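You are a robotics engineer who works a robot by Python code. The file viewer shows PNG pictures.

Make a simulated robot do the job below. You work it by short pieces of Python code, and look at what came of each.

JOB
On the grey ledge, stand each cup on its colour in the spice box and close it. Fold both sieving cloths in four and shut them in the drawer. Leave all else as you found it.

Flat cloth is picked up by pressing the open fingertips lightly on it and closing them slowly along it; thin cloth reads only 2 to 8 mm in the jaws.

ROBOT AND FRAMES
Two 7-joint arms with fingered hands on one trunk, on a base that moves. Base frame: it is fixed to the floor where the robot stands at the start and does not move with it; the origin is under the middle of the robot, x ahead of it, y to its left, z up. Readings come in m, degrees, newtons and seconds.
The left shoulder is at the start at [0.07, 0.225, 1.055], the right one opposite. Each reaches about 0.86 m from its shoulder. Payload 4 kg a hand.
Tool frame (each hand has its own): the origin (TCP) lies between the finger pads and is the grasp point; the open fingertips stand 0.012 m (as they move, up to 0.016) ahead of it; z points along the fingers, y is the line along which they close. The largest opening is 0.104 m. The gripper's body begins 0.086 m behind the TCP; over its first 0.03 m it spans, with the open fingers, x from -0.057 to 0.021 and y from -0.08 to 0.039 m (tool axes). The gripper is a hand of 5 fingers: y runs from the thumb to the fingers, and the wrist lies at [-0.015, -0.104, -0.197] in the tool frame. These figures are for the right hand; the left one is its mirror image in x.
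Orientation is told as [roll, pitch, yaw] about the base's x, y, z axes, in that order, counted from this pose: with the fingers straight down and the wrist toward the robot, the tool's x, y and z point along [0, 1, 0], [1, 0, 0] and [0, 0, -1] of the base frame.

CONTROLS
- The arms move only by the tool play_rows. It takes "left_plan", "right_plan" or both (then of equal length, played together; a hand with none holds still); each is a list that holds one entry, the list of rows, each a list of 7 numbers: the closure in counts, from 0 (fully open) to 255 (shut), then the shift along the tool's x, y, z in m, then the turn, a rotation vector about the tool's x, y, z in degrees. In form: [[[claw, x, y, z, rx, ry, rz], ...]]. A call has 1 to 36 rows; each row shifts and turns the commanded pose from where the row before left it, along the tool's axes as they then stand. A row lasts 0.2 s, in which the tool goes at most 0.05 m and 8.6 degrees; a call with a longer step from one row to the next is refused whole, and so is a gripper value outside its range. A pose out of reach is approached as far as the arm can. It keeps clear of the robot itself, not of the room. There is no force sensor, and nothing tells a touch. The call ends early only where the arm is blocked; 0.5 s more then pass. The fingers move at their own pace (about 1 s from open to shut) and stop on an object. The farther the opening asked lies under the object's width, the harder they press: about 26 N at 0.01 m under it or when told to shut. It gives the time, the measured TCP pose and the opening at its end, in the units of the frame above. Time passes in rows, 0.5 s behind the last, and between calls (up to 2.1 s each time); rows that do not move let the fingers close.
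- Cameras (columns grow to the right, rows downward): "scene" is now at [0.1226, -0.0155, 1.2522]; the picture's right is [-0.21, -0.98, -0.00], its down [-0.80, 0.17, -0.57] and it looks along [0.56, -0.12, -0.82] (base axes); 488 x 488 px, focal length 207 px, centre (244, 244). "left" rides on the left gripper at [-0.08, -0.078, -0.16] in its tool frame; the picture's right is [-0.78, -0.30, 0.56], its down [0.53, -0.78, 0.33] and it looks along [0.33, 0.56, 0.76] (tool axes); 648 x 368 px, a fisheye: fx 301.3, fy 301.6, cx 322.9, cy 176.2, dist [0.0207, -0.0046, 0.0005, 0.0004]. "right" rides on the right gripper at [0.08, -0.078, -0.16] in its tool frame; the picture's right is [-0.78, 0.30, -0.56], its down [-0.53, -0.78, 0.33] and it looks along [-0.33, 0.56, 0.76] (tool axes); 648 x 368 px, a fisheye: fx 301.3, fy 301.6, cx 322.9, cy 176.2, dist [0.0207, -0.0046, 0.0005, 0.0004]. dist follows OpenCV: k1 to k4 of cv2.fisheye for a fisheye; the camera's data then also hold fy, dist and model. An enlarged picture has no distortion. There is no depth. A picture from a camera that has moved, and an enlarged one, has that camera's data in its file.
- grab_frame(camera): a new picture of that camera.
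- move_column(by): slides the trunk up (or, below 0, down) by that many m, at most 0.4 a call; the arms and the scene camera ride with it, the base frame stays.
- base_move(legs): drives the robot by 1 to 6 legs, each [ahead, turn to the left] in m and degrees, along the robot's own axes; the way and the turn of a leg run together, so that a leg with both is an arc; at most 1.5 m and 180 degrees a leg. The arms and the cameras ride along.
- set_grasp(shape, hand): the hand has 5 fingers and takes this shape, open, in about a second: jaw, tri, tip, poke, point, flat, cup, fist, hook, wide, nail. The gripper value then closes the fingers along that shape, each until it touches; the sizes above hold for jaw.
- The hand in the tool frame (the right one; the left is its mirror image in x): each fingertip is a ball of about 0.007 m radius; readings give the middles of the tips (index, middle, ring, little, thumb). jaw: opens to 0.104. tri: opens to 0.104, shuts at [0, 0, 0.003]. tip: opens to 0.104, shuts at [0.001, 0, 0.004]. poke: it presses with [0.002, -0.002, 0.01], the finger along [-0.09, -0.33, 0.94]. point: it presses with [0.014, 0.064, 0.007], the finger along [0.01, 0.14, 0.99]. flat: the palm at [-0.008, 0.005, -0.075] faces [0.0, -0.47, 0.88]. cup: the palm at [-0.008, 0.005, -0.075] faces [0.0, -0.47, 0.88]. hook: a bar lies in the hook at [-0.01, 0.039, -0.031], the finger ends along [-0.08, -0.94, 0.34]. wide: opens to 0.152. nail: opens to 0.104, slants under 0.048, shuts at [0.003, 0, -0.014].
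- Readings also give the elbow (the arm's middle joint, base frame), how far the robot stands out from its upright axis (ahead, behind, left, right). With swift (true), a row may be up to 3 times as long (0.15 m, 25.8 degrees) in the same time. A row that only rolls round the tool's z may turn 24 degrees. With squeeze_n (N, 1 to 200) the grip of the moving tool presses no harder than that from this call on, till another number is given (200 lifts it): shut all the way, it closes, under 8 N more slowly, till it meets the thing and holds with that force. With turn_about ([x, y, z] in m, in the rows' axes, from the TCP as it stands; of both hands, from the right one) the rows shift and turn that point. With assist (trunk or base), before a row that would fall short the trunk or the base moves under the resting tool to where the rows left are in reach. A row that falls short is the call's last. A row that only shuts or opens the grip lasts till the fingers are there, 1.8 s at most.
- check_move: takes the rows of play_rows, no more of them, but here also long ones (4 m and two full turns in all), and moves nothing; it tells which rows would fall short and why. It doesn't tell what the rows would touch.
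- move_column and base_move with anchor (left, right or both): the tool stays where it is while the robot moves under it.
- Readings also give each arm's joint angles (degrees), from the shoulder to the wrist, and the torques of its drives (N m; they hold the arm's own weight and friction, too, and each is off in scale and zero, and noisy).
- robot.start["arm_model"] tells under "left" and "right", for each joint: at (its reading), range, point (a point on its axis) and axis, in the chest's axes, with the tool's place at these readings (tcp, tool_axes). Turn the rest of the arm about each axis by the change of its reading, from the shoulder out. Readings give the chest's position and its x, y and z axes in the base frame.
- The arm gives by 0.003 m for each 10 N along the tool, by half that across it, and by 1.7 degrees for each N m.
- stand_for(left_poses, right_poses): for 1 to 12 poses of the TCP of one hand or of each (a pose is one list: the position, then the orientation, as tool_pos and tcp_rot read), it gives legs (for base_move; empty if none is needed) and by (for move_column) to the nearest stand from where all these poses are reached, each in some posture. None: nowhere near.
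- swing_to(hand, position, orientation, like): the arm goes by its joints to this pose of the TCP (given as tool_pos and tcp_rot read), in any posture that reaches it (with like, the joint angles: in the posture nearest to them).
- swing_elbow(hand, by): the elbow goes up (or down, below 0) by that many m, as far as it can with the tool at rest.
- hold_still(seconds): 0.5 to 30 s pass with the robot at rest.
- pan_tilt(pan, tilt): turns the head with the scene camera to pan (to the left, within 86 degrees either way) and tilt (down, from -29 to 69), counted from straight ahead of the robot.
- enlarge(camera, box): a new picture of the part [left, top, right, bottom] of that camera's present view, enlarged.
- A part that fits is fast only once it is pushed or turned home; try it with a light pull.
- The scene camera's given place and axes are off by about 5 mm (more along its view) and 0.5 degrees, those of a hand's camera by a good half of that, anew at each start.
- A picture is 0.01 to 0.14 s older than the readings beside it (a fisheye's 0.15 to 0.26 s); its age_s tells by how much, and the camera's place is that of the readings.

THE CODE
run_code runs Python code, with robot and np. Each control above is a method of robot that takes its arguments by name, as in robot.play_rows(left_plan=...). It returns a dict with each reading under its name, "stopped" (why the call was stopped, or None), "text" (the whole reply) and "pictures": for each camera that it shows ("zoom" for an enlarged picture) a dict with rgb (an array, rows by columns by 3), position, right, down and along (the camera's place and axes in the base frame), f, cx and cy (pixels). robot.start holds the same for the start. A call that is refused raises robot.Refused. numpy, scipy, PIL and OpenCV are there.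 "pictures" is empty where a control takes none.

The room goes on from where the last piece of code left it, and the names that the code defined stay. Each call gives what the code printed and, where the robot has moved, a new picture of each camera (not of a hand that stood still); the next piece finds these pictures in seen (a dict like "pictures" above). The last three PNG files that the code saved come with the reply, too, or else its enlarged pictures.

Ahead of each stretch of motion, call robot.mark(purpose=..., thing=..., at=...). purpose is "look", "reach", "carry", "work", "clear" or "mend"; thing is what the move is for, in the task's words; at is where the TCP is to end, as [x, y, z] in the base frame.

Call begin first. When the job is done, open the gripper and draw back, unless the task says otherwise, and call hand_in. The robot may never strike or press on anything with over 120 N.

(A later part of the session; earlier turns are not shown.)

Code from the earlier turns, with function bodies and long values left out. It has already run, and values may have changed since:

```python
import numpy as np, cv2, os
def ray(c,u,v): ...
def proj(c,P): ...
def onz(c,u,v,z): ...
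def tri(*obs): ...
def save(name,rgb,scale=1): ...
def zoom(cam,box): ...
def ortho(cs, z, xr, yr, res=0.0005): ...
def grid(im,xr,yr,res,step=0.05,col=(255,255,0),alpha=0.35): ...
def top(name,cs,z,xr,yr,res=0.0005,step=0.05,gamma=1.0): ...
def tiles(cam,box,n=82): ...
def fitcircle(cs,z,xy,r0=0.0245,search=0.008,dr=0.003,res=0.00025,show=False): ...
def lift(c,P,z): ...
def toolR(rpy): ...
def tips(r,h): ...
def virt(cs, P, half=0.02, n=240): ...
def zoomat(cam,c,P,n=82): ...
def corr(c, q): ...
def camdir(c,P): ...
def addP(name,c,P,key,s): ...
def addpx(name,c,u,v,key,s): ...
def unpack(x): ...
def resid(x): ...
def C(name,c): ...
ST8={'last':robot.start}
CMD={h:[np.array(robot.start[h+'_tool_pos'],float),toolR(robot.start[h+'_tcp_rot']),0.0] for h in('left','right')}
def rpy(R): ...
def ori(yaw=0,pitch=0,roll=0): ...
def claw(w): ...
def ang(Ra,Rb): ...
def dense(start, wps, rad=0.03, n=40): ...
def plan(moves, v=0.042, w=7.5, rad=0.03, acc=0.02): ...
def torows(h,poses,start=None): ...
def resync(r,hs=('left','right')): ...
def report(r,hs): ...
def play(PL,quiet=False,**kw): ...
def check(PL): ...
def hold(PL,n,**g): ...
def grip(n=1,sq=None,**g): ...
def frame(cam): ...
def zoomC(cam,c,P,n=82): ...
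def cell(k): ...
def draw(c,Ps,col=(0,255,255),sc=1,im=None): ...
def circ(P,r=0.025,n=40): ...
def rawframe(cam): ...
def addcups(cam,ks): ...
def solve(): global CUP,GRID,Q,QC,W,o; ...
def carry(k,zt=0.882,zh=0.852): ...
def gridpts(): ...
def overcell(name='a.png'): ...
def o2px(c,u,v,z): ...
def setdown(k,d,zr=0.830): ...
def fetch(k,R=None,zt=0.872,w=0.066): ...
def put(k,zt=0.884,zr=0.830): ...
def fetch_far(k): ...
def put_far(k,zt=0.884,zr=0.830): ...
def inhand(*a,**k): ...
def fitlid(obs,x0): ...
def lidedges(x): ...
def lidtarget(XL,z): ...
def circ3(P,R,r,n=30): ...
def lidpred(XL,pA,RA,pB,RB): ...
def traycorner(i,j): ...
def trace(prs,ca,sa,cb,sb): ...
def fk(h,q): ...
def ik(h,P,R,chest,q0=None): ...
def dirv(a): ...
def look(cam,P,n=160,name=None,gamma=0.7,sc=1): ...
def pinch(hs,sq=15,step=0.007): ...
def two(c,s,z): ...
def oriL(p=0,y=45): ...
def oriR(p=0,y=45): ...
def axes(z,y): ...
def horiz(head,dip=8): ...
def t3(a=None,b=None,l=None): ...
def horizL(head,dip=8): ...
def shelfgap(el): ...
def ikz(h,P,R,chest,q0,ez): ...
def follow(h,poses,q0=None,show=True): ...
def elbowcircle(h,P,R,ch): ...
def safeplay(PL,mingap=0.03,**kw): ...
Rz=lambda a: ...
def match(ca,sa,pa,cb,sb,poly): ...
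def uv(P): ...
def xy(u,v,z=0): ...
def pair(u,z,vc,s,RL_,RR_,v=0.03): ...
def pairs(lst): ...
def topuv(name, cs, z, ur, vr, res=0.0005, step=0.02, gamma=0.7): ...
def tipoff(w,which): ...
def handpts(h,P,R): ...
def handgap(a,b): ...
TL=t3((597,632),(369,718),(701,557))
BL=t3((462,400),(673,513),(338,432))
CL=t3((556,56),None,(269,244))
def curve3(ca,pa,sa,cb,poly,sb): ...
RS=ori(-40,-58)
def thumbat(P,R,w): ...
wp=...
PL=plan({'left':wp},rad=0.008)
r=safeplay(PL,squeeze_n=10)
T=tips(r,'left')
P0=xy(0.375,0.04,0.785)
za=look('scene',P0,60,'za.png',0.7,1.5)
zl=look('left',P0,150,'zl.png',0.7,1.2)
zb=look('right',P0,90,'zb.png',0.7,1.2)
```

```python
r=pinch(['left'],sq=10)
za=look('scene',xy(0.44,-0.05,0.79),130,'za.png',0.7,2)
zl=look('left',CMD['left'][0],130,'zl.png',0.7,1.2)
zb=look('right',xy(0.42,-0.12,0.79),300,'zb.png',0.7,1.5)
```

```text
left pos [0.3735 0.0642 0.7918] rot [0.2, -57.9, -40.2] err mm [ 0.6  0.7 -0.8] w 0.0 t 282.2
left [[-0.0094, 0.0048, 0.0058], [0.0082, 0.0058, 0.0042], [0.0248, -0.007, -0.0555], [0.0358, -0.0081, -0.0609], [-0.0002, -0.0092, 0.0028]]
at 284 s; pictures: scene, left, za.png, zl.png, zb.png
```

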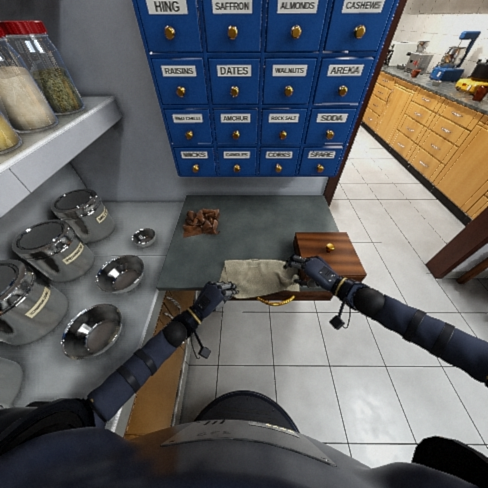

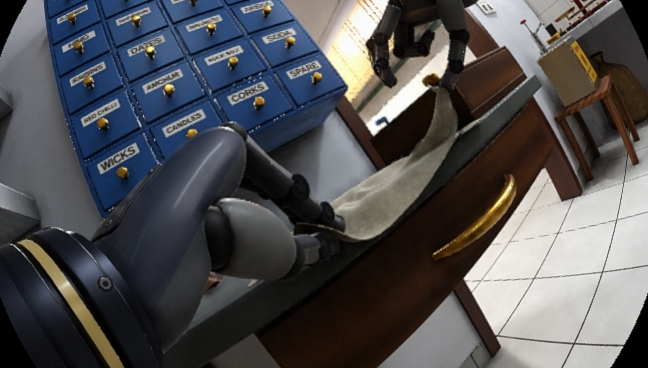

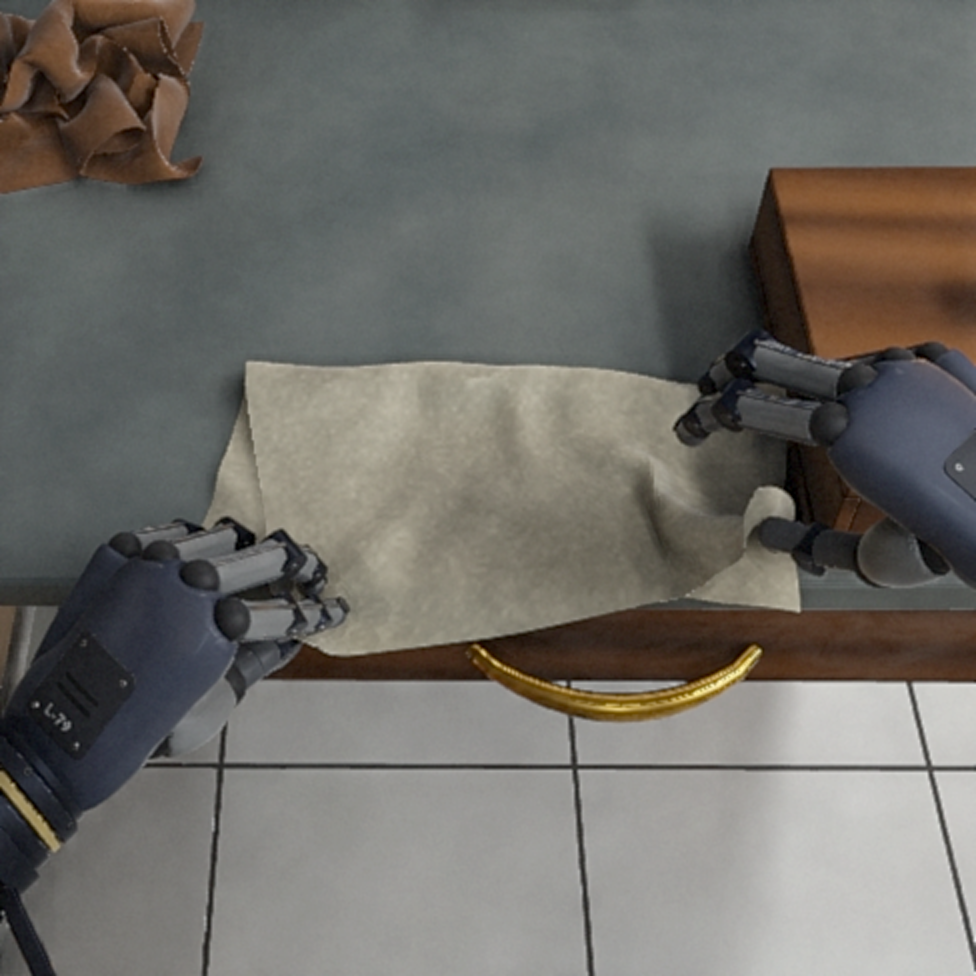

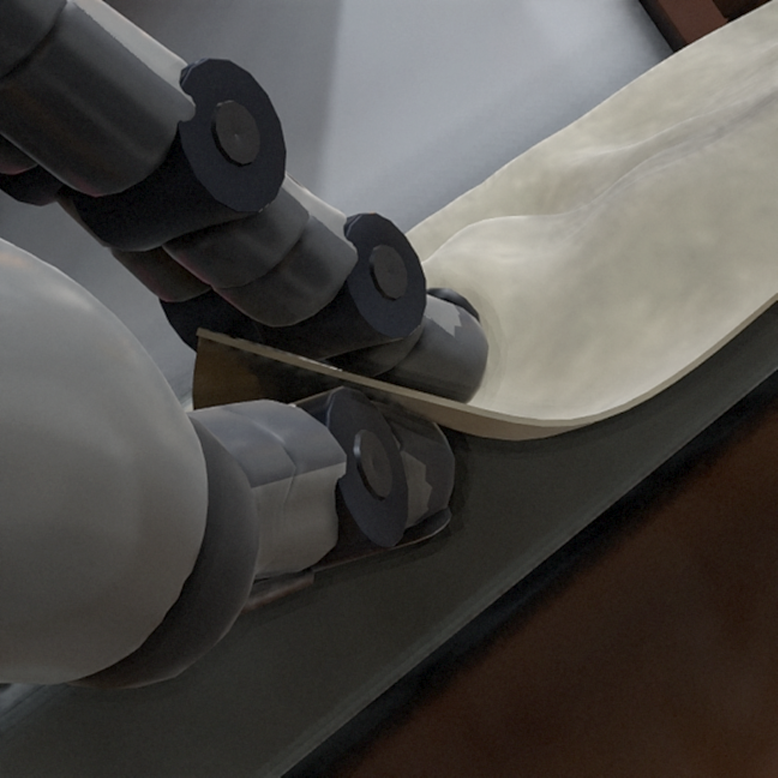

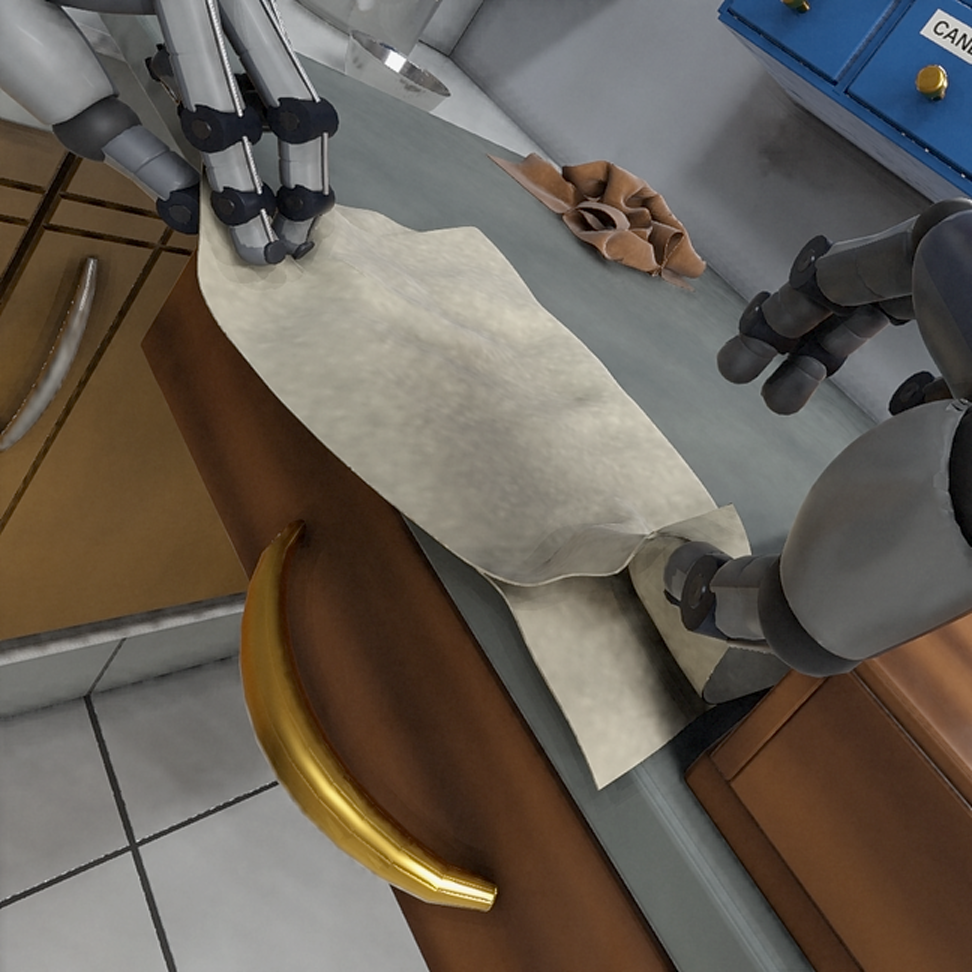

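```python
BR=t3((801,611),(599,789),None);print('BR',uv(BR),np.linalg.norm(BR-BL))
e1=(BL-BR);e1[2]=0;e1/=np.linalg.norm(e1);e2=np.array([e1[1],-e1[0],0]);print(e1,e2)
def atL(a,z,b=0.023): P=BL+a*e2-b*e1;P[2]=z;return P
def atR(a,z,b=0.018): P=BR+a*e2+b*e1;P[2]=z;return P
RR0=CMD['right'][1];wR=0.045
RL1=ori(-35,-45)
def tR(P): return thumbat(P+[0,0,0.006],RR0,wR)
wl=[(atL(0.045,0.865,0.03),RL1,255,None),(atL(0.135,0.893,0.025),RL1,255,0.02),(atL(0.10,0.885),RL1,255,0.02),(atL(0.055,0.855),RL1,255,0.02),(atL(0.028,0.813),RL1,255,0.012)]
wr=[(tR(atR(0.05,0.875)),RR0,None,None),(tR(atR(0.13,0.897)),RR0,None,0.02),(tR(atR(0.09,0.892)),RR0,None,0.02),(tR(atR(0.042,0.86)),RR0,None,0.02),(tR(atR(0.014,0.816)),RR0,None,0.012)]
for a,b in zip(wl,wr): print(np.round(uv(a[0]),3),np.round(uv(b[0]),3),round(b[0][2],3),np.linalg.norm(a[0]-(b[0]+RR0@tipoff(wR,'thumb'))))
PL=plan({'left':wl,'right':wr},rad=0.012);print(len(PL['left']))
robot.mark(purpose='work',thing='beige sieving cloth',at=list(map(float,wl[-1][0])))
r=safeplay(PL)
za=look('scene',xy(0.44,-0.05,0.79),130,'za.png',0.7,2)
zl=look('left',xy(0.45,-0.02,0.79),340,'zl.png',0.7,1.5)
zb=look('right',xy(0.44,-0.10,0.79),340,'zb.png',0.7,1.5)
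```

```text
[ 0.391  -0.1567  0.7862] [0.0008, 0.0008]
BR [ 0.3788 -0.1843] 0.2779927655117323
[0.0438 0.999  0.    ] [ 0.999  -0.0438  0.    ]
[0.452 0.057] [ 0.445 -0.158] 0.903 0.23060234692278261
[0.542 0.051] [ 0.524 -0.167] 0.925 0.23525808182929972
[0.507 0.057] [ 0.484 -0.163] 0.92 0.23755911712641956
[0.463 0.063] [ 0.437 -0.157] 0.888 0.23760331253979586
[0.436 0.066] [ 0.409 -0.154] 0.844 0.23757595444380292
18
elbow gap predicted 0.131, worst posture 0.041, end elbow [0.01 0.41 0.93] [  5.  35. -37. 101.  -6.  -2.  37.]
  left pos [0.4301 0.0974 0.8126] rot [0.1, -45.3, -35.2] err mm [-0.   0.6 -0.4] w 0.0 t 287.7
  right pos [ 0.4188 -0.1225  0.8429] rot [0.1, -41.9, 49.0] err mm [-0.1  1.7 -0.9] w 0.0446 t 287.7
  left elbow [0.011, 0.406, 0.928] gap 0.176
at 288 s; pictures: scene, right, left, za.png, zl.png, zb.png
```

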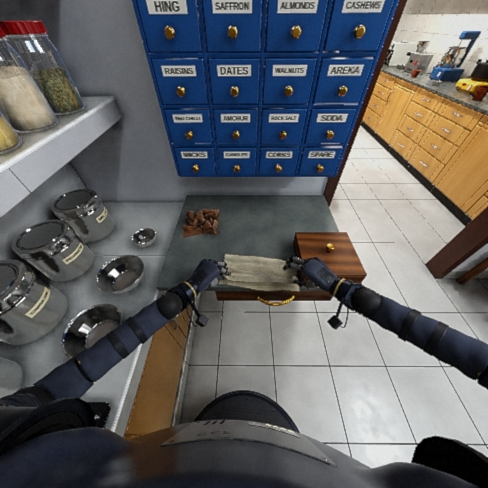

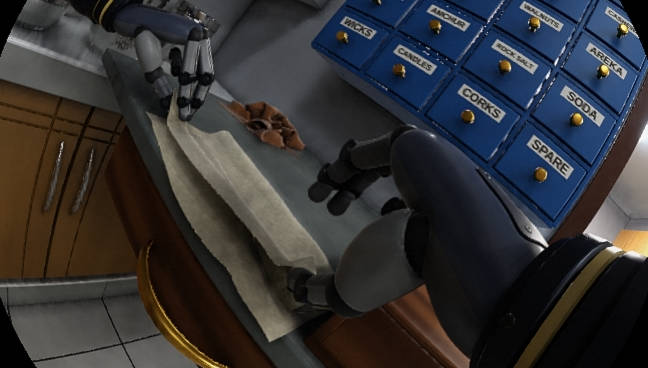

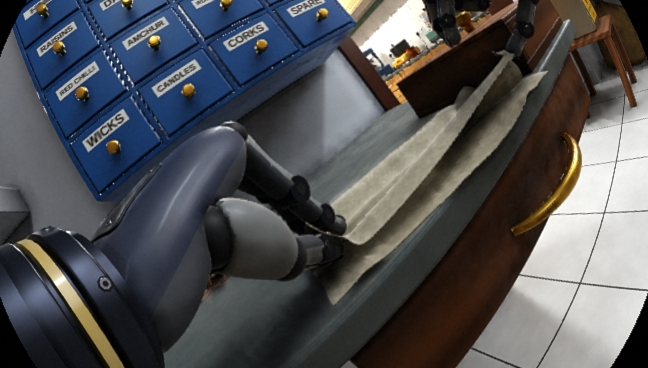

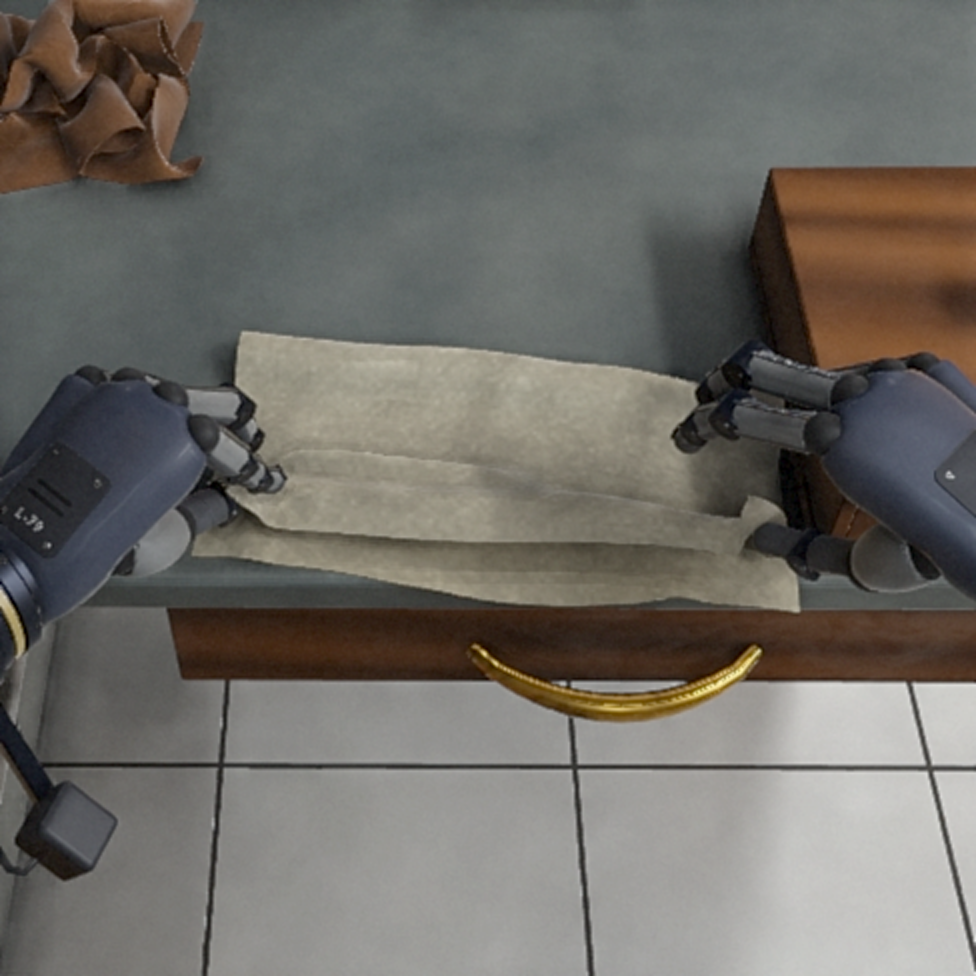

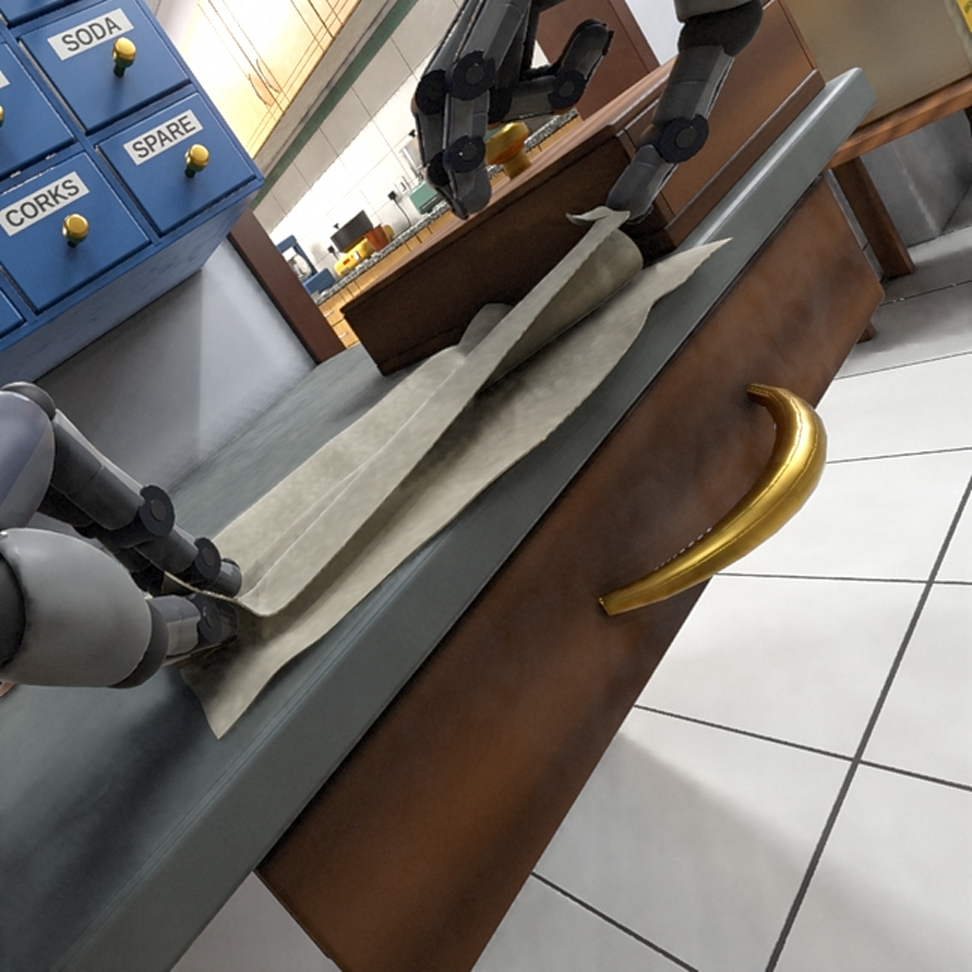

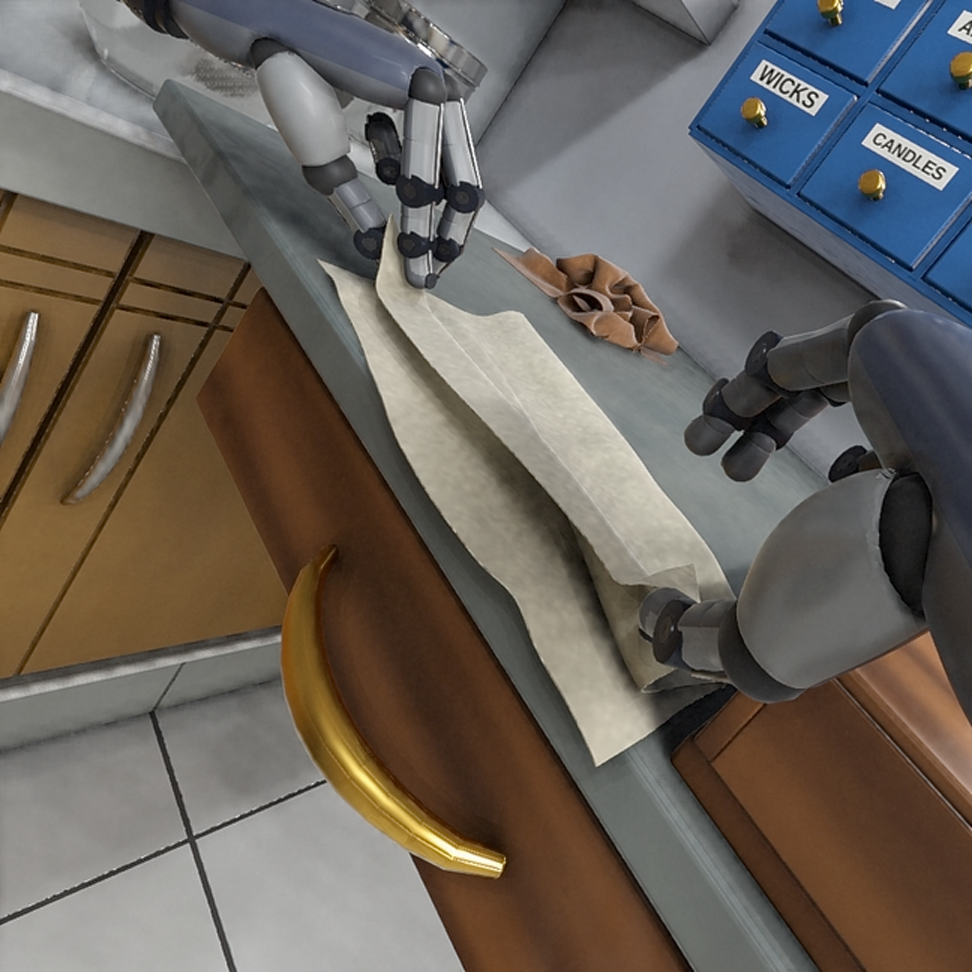

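```python
r0=ST8['last']
P=CMD['right'][0]-0.021*e1-0.006*e2
robot.mark(purpose='mend',thing='beige sieving cloth',at=list(map(float,P)))
r=safeplay(plan({'right':[(P,RR0,None,0.006)]}))
for h in ('left','right'): print(h,np.round(np.array(r[h+'_joint torques'])-np.array(r0[h+'_joint torques']),2),r[h+'_fingertips'],r[h+'_tool_pos'])
za=look('scene',xy(0.44,-0.05,0.79),130,'za.png',0.7,2)
th=tips(r,'right')[4]
zl=look('left',th,110,'zl.png',0.6,1.2)
zb=look('right',th,160,'zb.png',0.6,1.2)
```

```text
right pos [ 0.4126 -0.1412  0.8437] rot [0.3, -42.1, 48.8] err mm [ 0.6  3.7 -0.1] w 0.0432 t 289.1
left [ 0.63  2.43  1.69 -1.83 -0.2  -0.7  -0.14] [[-0.0101, 0.0018, 0.0043], [0.0067, 0.0006, 0.0036], [0.0249, -0.0032, -0.066], [0.0377, -0.0057, -0.0693], [-0.0012, -0.0106, 0.0045]] [0.4294, 0.0947, 0.8128]
right [-1.34  3.35  1.11 -1.58 -0.02 -0.53 -0.19] [[0.0095, 0.0293, 0.0037], [-0.009, 0.0292, 0.0045], [-0.0237, -0.0074, -0.0565], [-0.0367, -0.0076, -0.0619], [0.0027, -0.0275, 0.0037]] [0.4126, -0.1412, 0.8437]
at 289 s; pictures: scene, right, za.png, zl.png, zb.png
```

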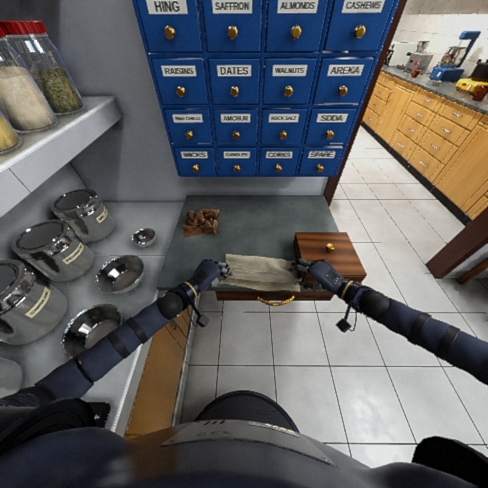

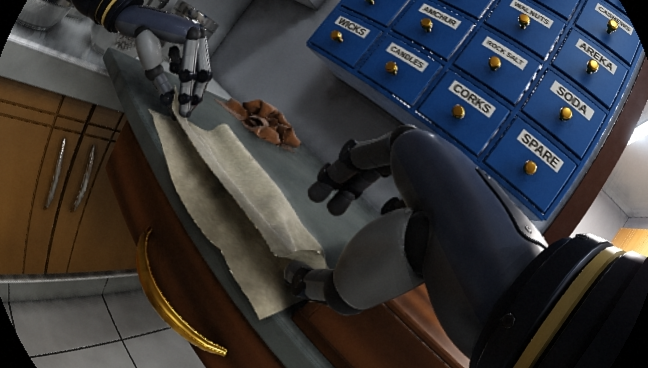

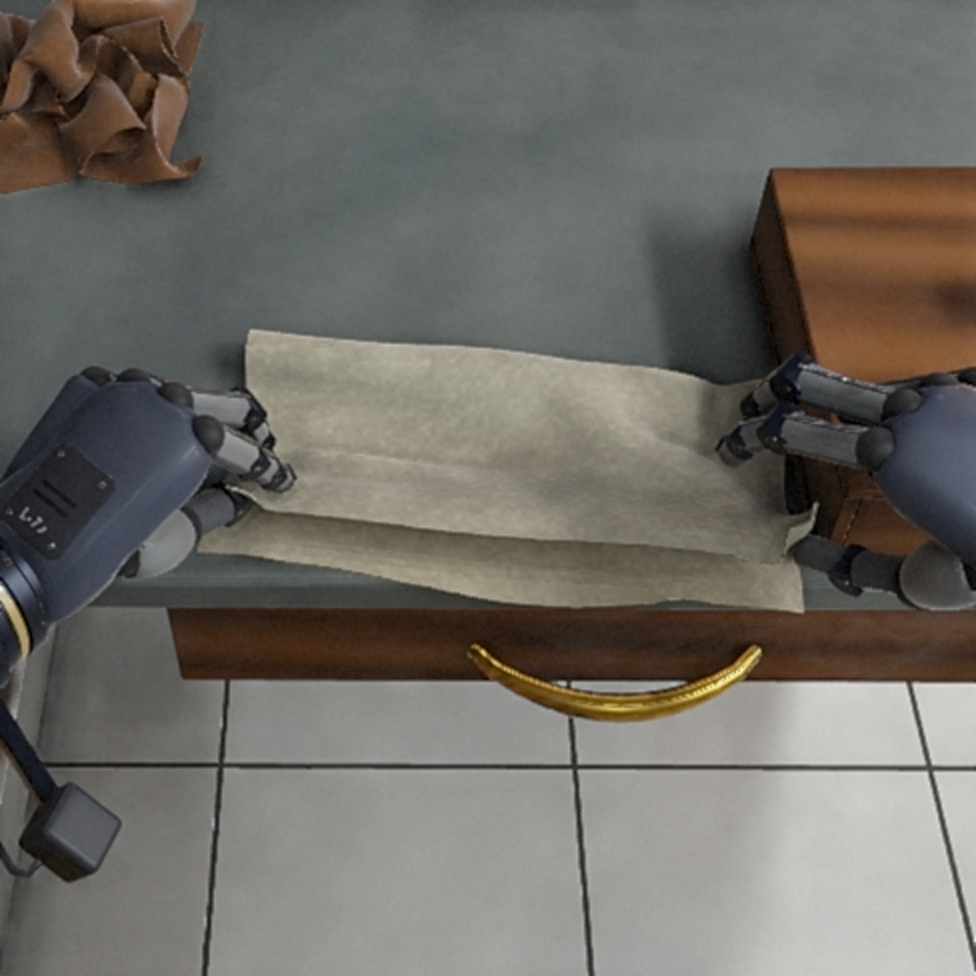

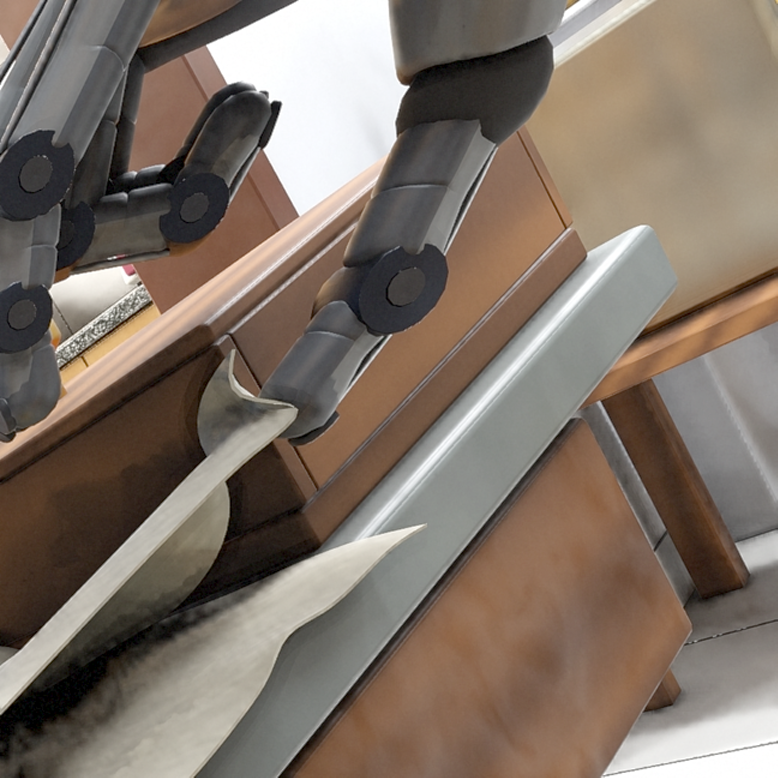

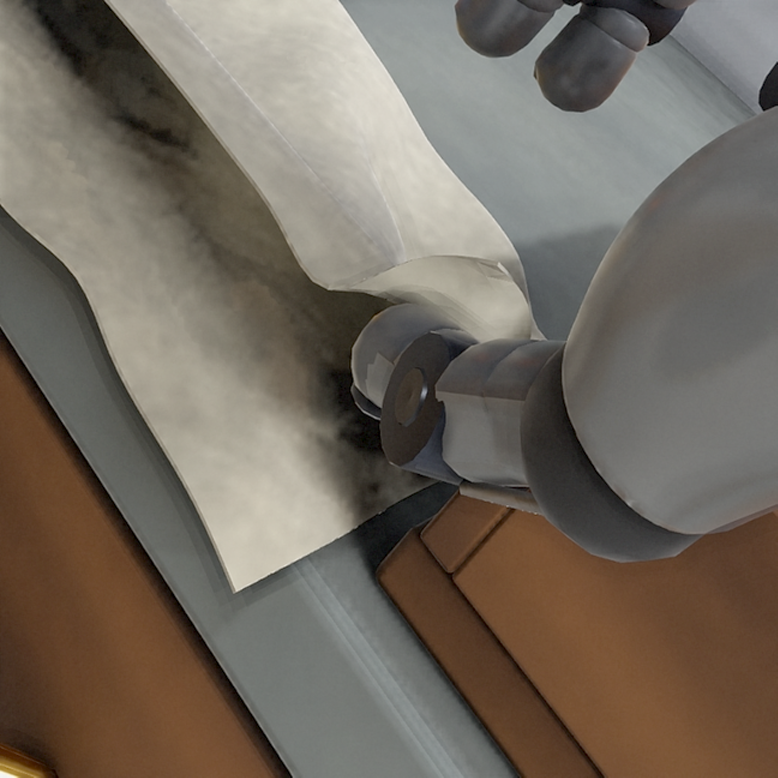

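```python
za=look('scene',th,30,'za.png',0.6,1.6)
zl=look('left',th,50,'zl.png',0.6,1.2)
zb=look('right',th,80,'zb.png',0.6,1.2)
for n,z,s in (('za',za,1.6),('zl',zl,1.2),('zb',zb,1.2)): print(n,np.array(proj(z,th))*s)
```

```text
za [399.9179 412.8482]
zl [301.3909 438.887 ]
zb [395.9992 424.4175]
at 289 s; pictures: za.png, zl.png, zb.png
```

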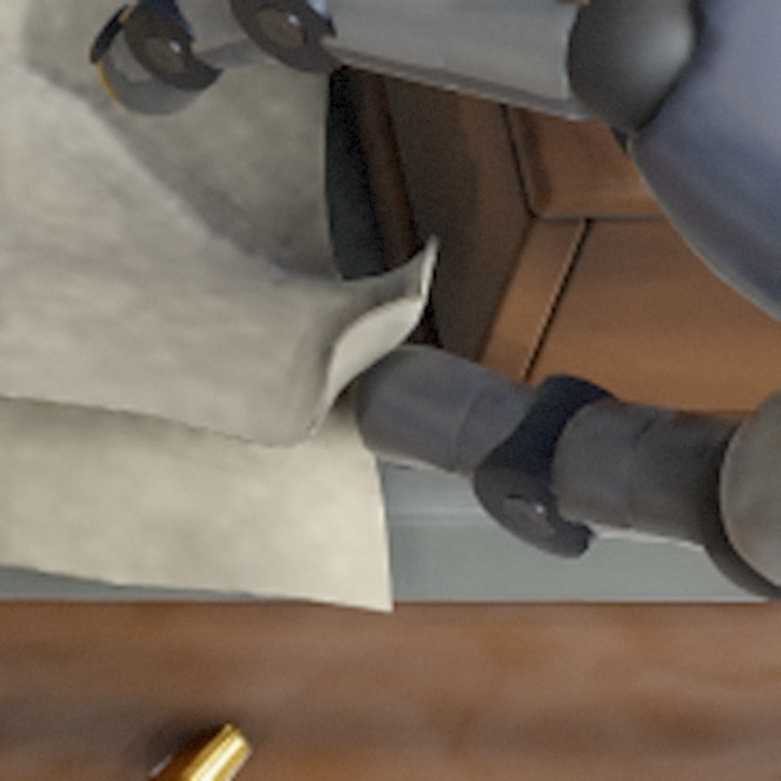

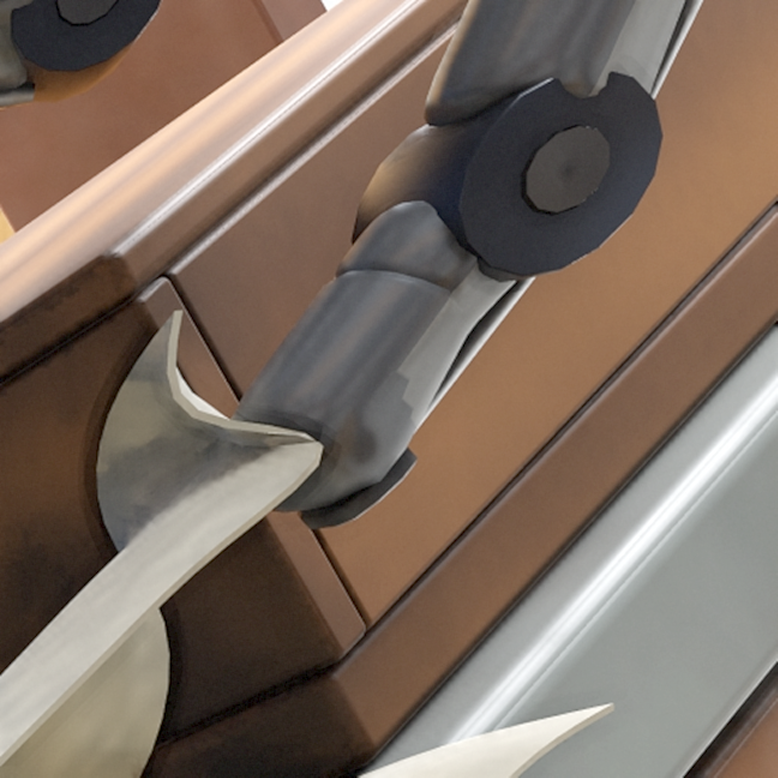

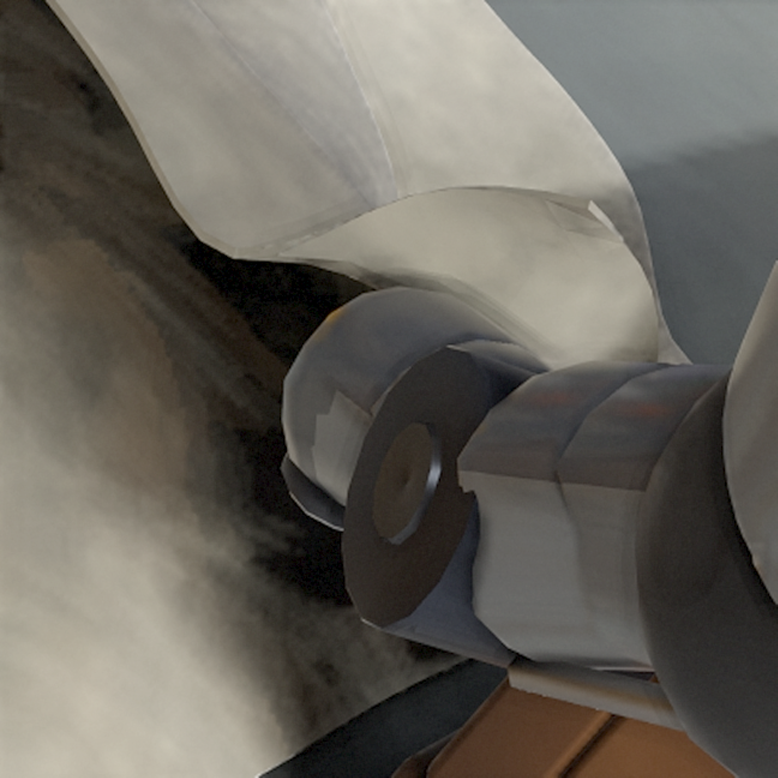

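```python
r=grip(right=255,sq=6)
print(r['right_fingertips'])
zl=look('left',tips(r,'right')[4],70,'zl0.png',0.6,1.0)
r=grip(right=claw(0.045),sq=6)
print(r['right_fingertips'],r['left_tool_pos'])
th=tips(r,'right')[4]
za=look('scene',xy(0.44,-0.05,0.79),130,'za.png',0.7,2)
zl=look('left',th,90,'zl.png',0.6,1.0)
```

```text
right pos [ 0.4125 -0.1427  0.8432] rot [0.1, -41.8, 49.0] err mm [ 0.5  2.2 -0.6] w 0.0 t 291.1
[[0.0088, 0.0023, 0.0035], [-0.0089, 0.0037, 0.0059], [-0.0237, -0.0074, -0.0565], [-0.0367, -0.0076, -0.0619], [0.0011, -0.0089, 0.0039]]
  right pos [ 0.4125 -0.1403  0.8436] rot [0.5, -42.2, 48.7] err mm [ 0.5  4.6 -0.2] w 0.0459 t 293.8
[[0.0097, 0.0289, 0.0039], [-0.0098, 0.0308, 0.0038], [-0.0251, -0.008, -0.0549], [-0.0367, -0.0076, -0.0619], [-0.0012, -0.0313, 0.0028]] [0.4294, 0.0946, 0.8127]
at 294 s; pictures: scene, zl0.png, za.png, zl.png
```

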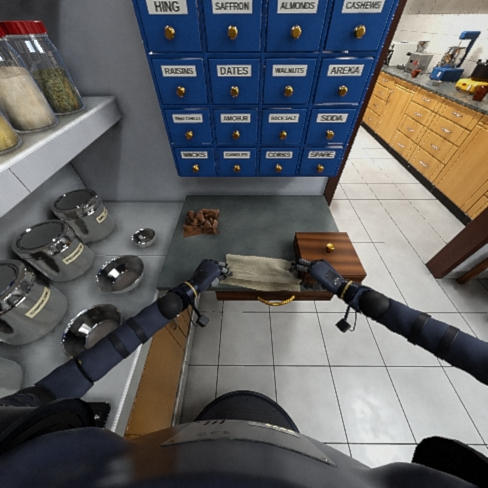

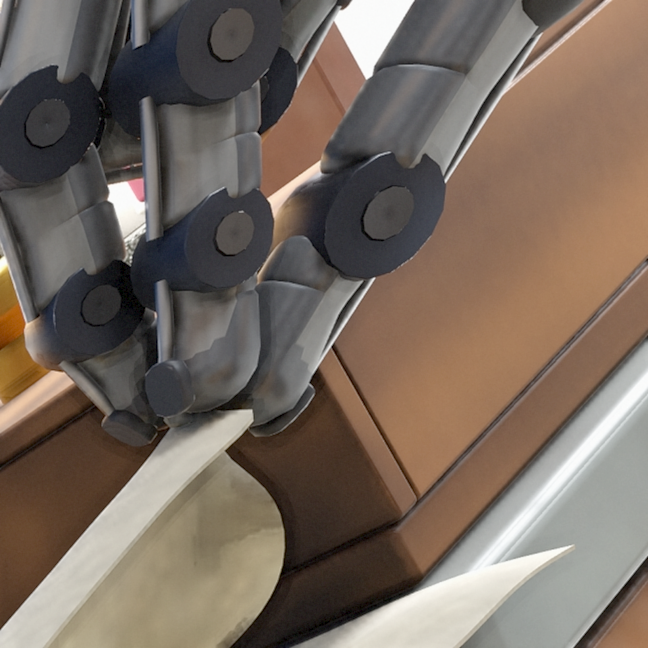

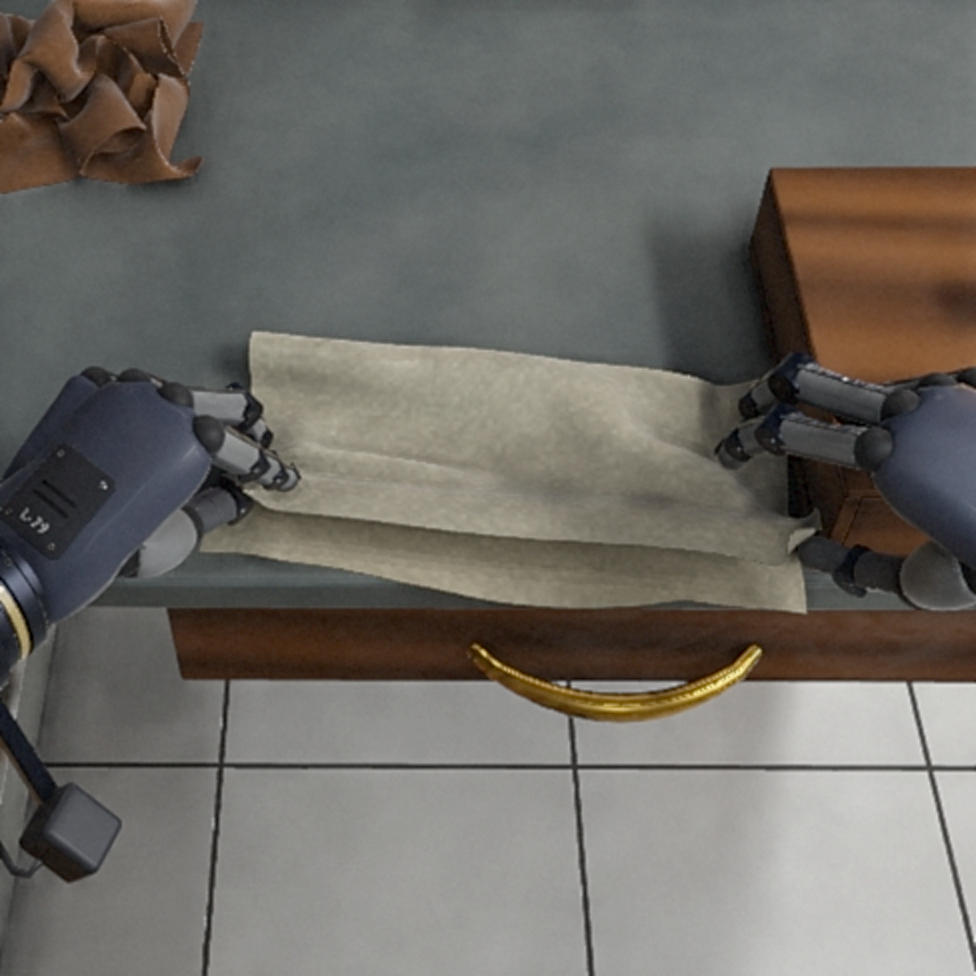

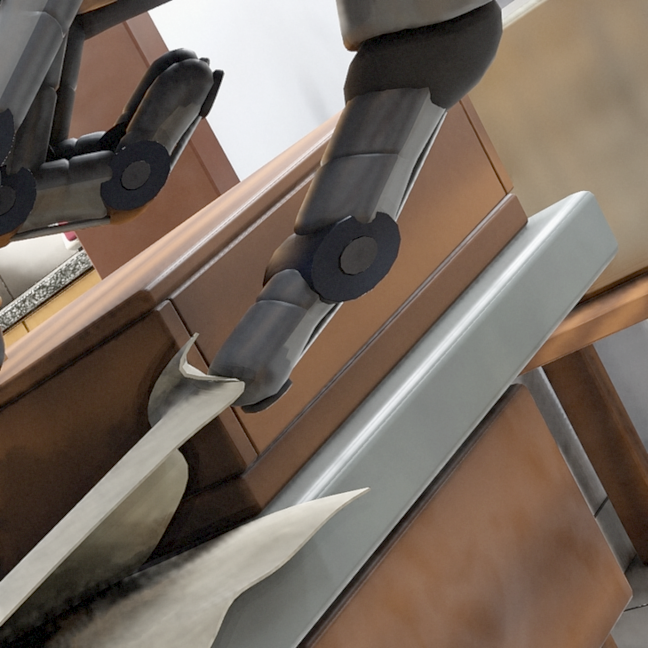

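```python
P=CMD['left'][0]+0.015*e1
robot.mark(purpose='mend',thing='beige sieving cloth',at=list(map(float,P)))
r=safeplay(plan({'left':[(P,RL1,None,0.004)]}))
for h in ('left','right'): print(h,np.round(np.array(r[h+'_joint torques'])-np.array(r0[h+'_joint torques']),2),r[h+'_fingertips'],r[h+'_tool_pos'])
za=look('scene',xy(0.44,-0.05,0.79),130,'za.png',0.7,2)
th=tips(r,'right')[4]
zl=look('left',CMD['left'][0],110,'zl.png',0.6,1.0)
zb=look('right',th,160,'zb.png',0.6,1.0)
```

```text
elbow gap predicted 0.166, worst posture 0.060, end elbow [0.01 0.42 0.93] [  5.  37. -36. 101.  -6.  -1.  39.]
  left pos [0.4298 0.1066 0.8136] rot [-0.6, -45.6, -35.1] err mm [-1.  -5.2  0.6] w 0.0 t 295.1
  left elbow [0.01, 0.413, 0.933] gap 0.168
left [ 0.67  6.37  3.99 -3.86 -0.34 -1.6  -0.37] [[-0.0126, 0.0052, 0.0051], [0.0099, 0.0015, 0.0045], [0.0258, -0.0037, -0.0648], [0.0365, -0.0054, -0.0708], [-0.0028, -0.0052, 0.0044]] [0.4298, 0.1066, 0.8136]
right [-1.62  6.23  1.76 -3.25 -0.21 -1.21 -0.39] [[0.0097, 0.0289, 0.0039], [-0.0098, 0.0308, 0.0038], [-0.0251, -0.008, -0.0549], [-0.0367, -0.0076, -0.0619], [0.0012, -0.0279, 0.0024]] [0.4123, -0.1378, 0.8439]
at 295 s; pictures: scene, left, za.png, zl.png, zb.png
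```

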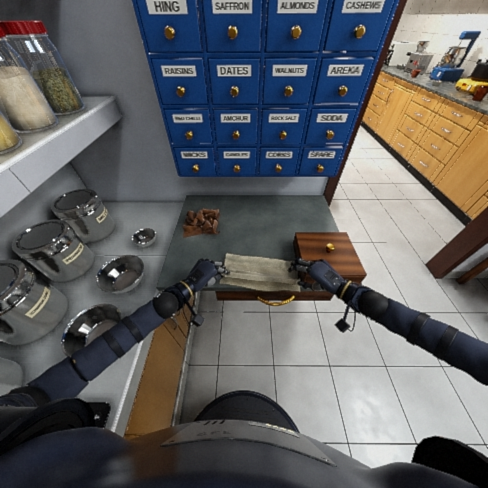

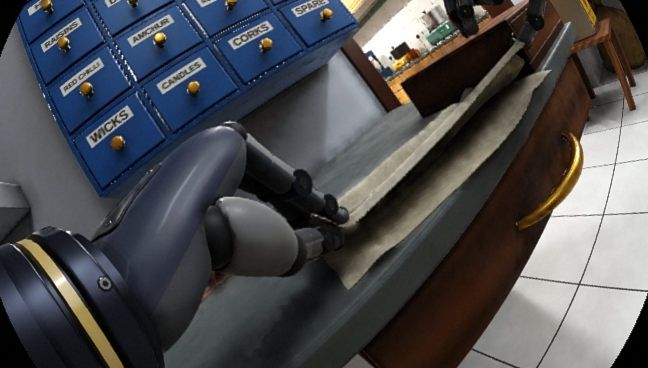

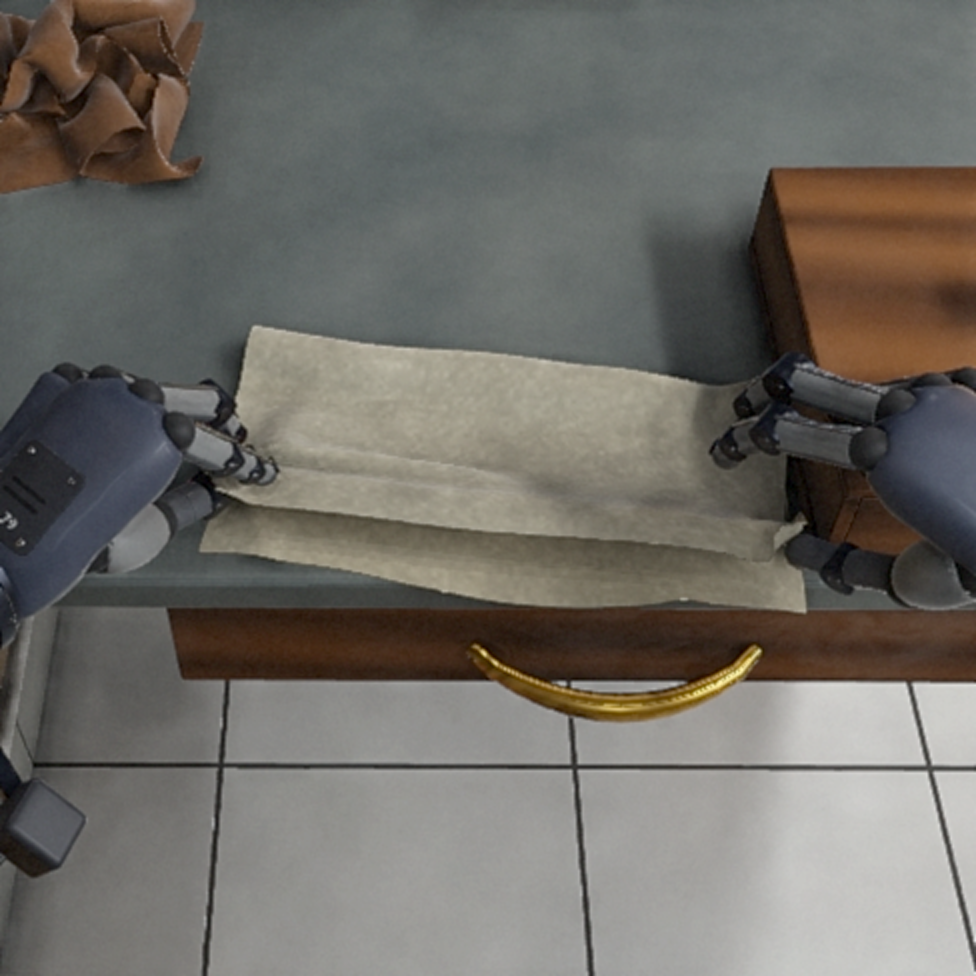

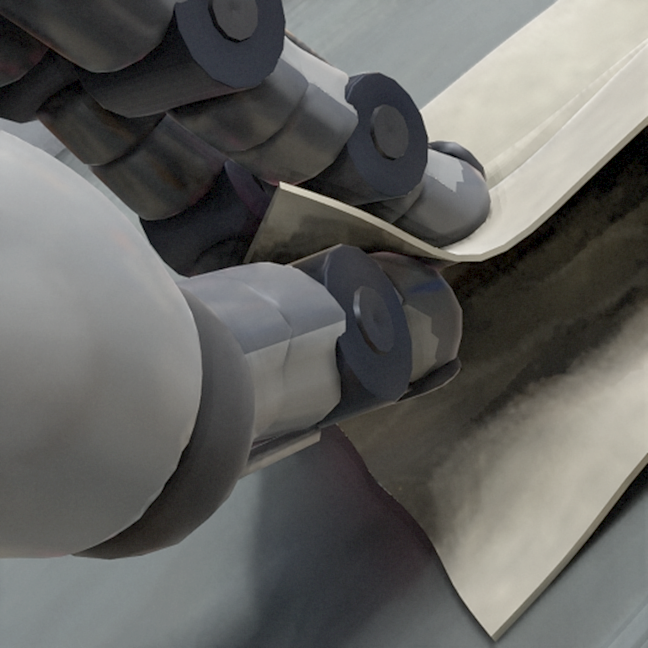

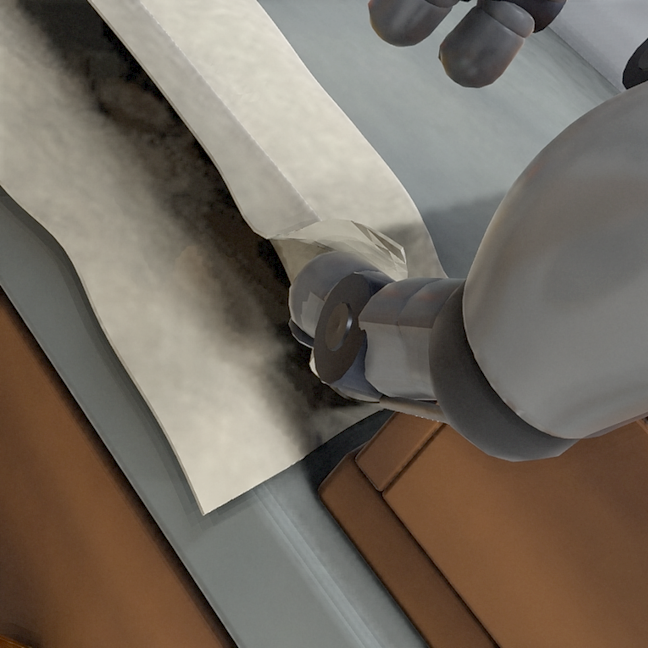

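```python
za=look('scene',th,30,'za.png',0.5,1.6)
zl=look('left',th,45,'zl.png',0.5,1.3)
zb=look('right',th,80,'zb.png',0.5,1.3)
```

```text
at 295 s; pictures: za.png, zl.png, zb.png
```

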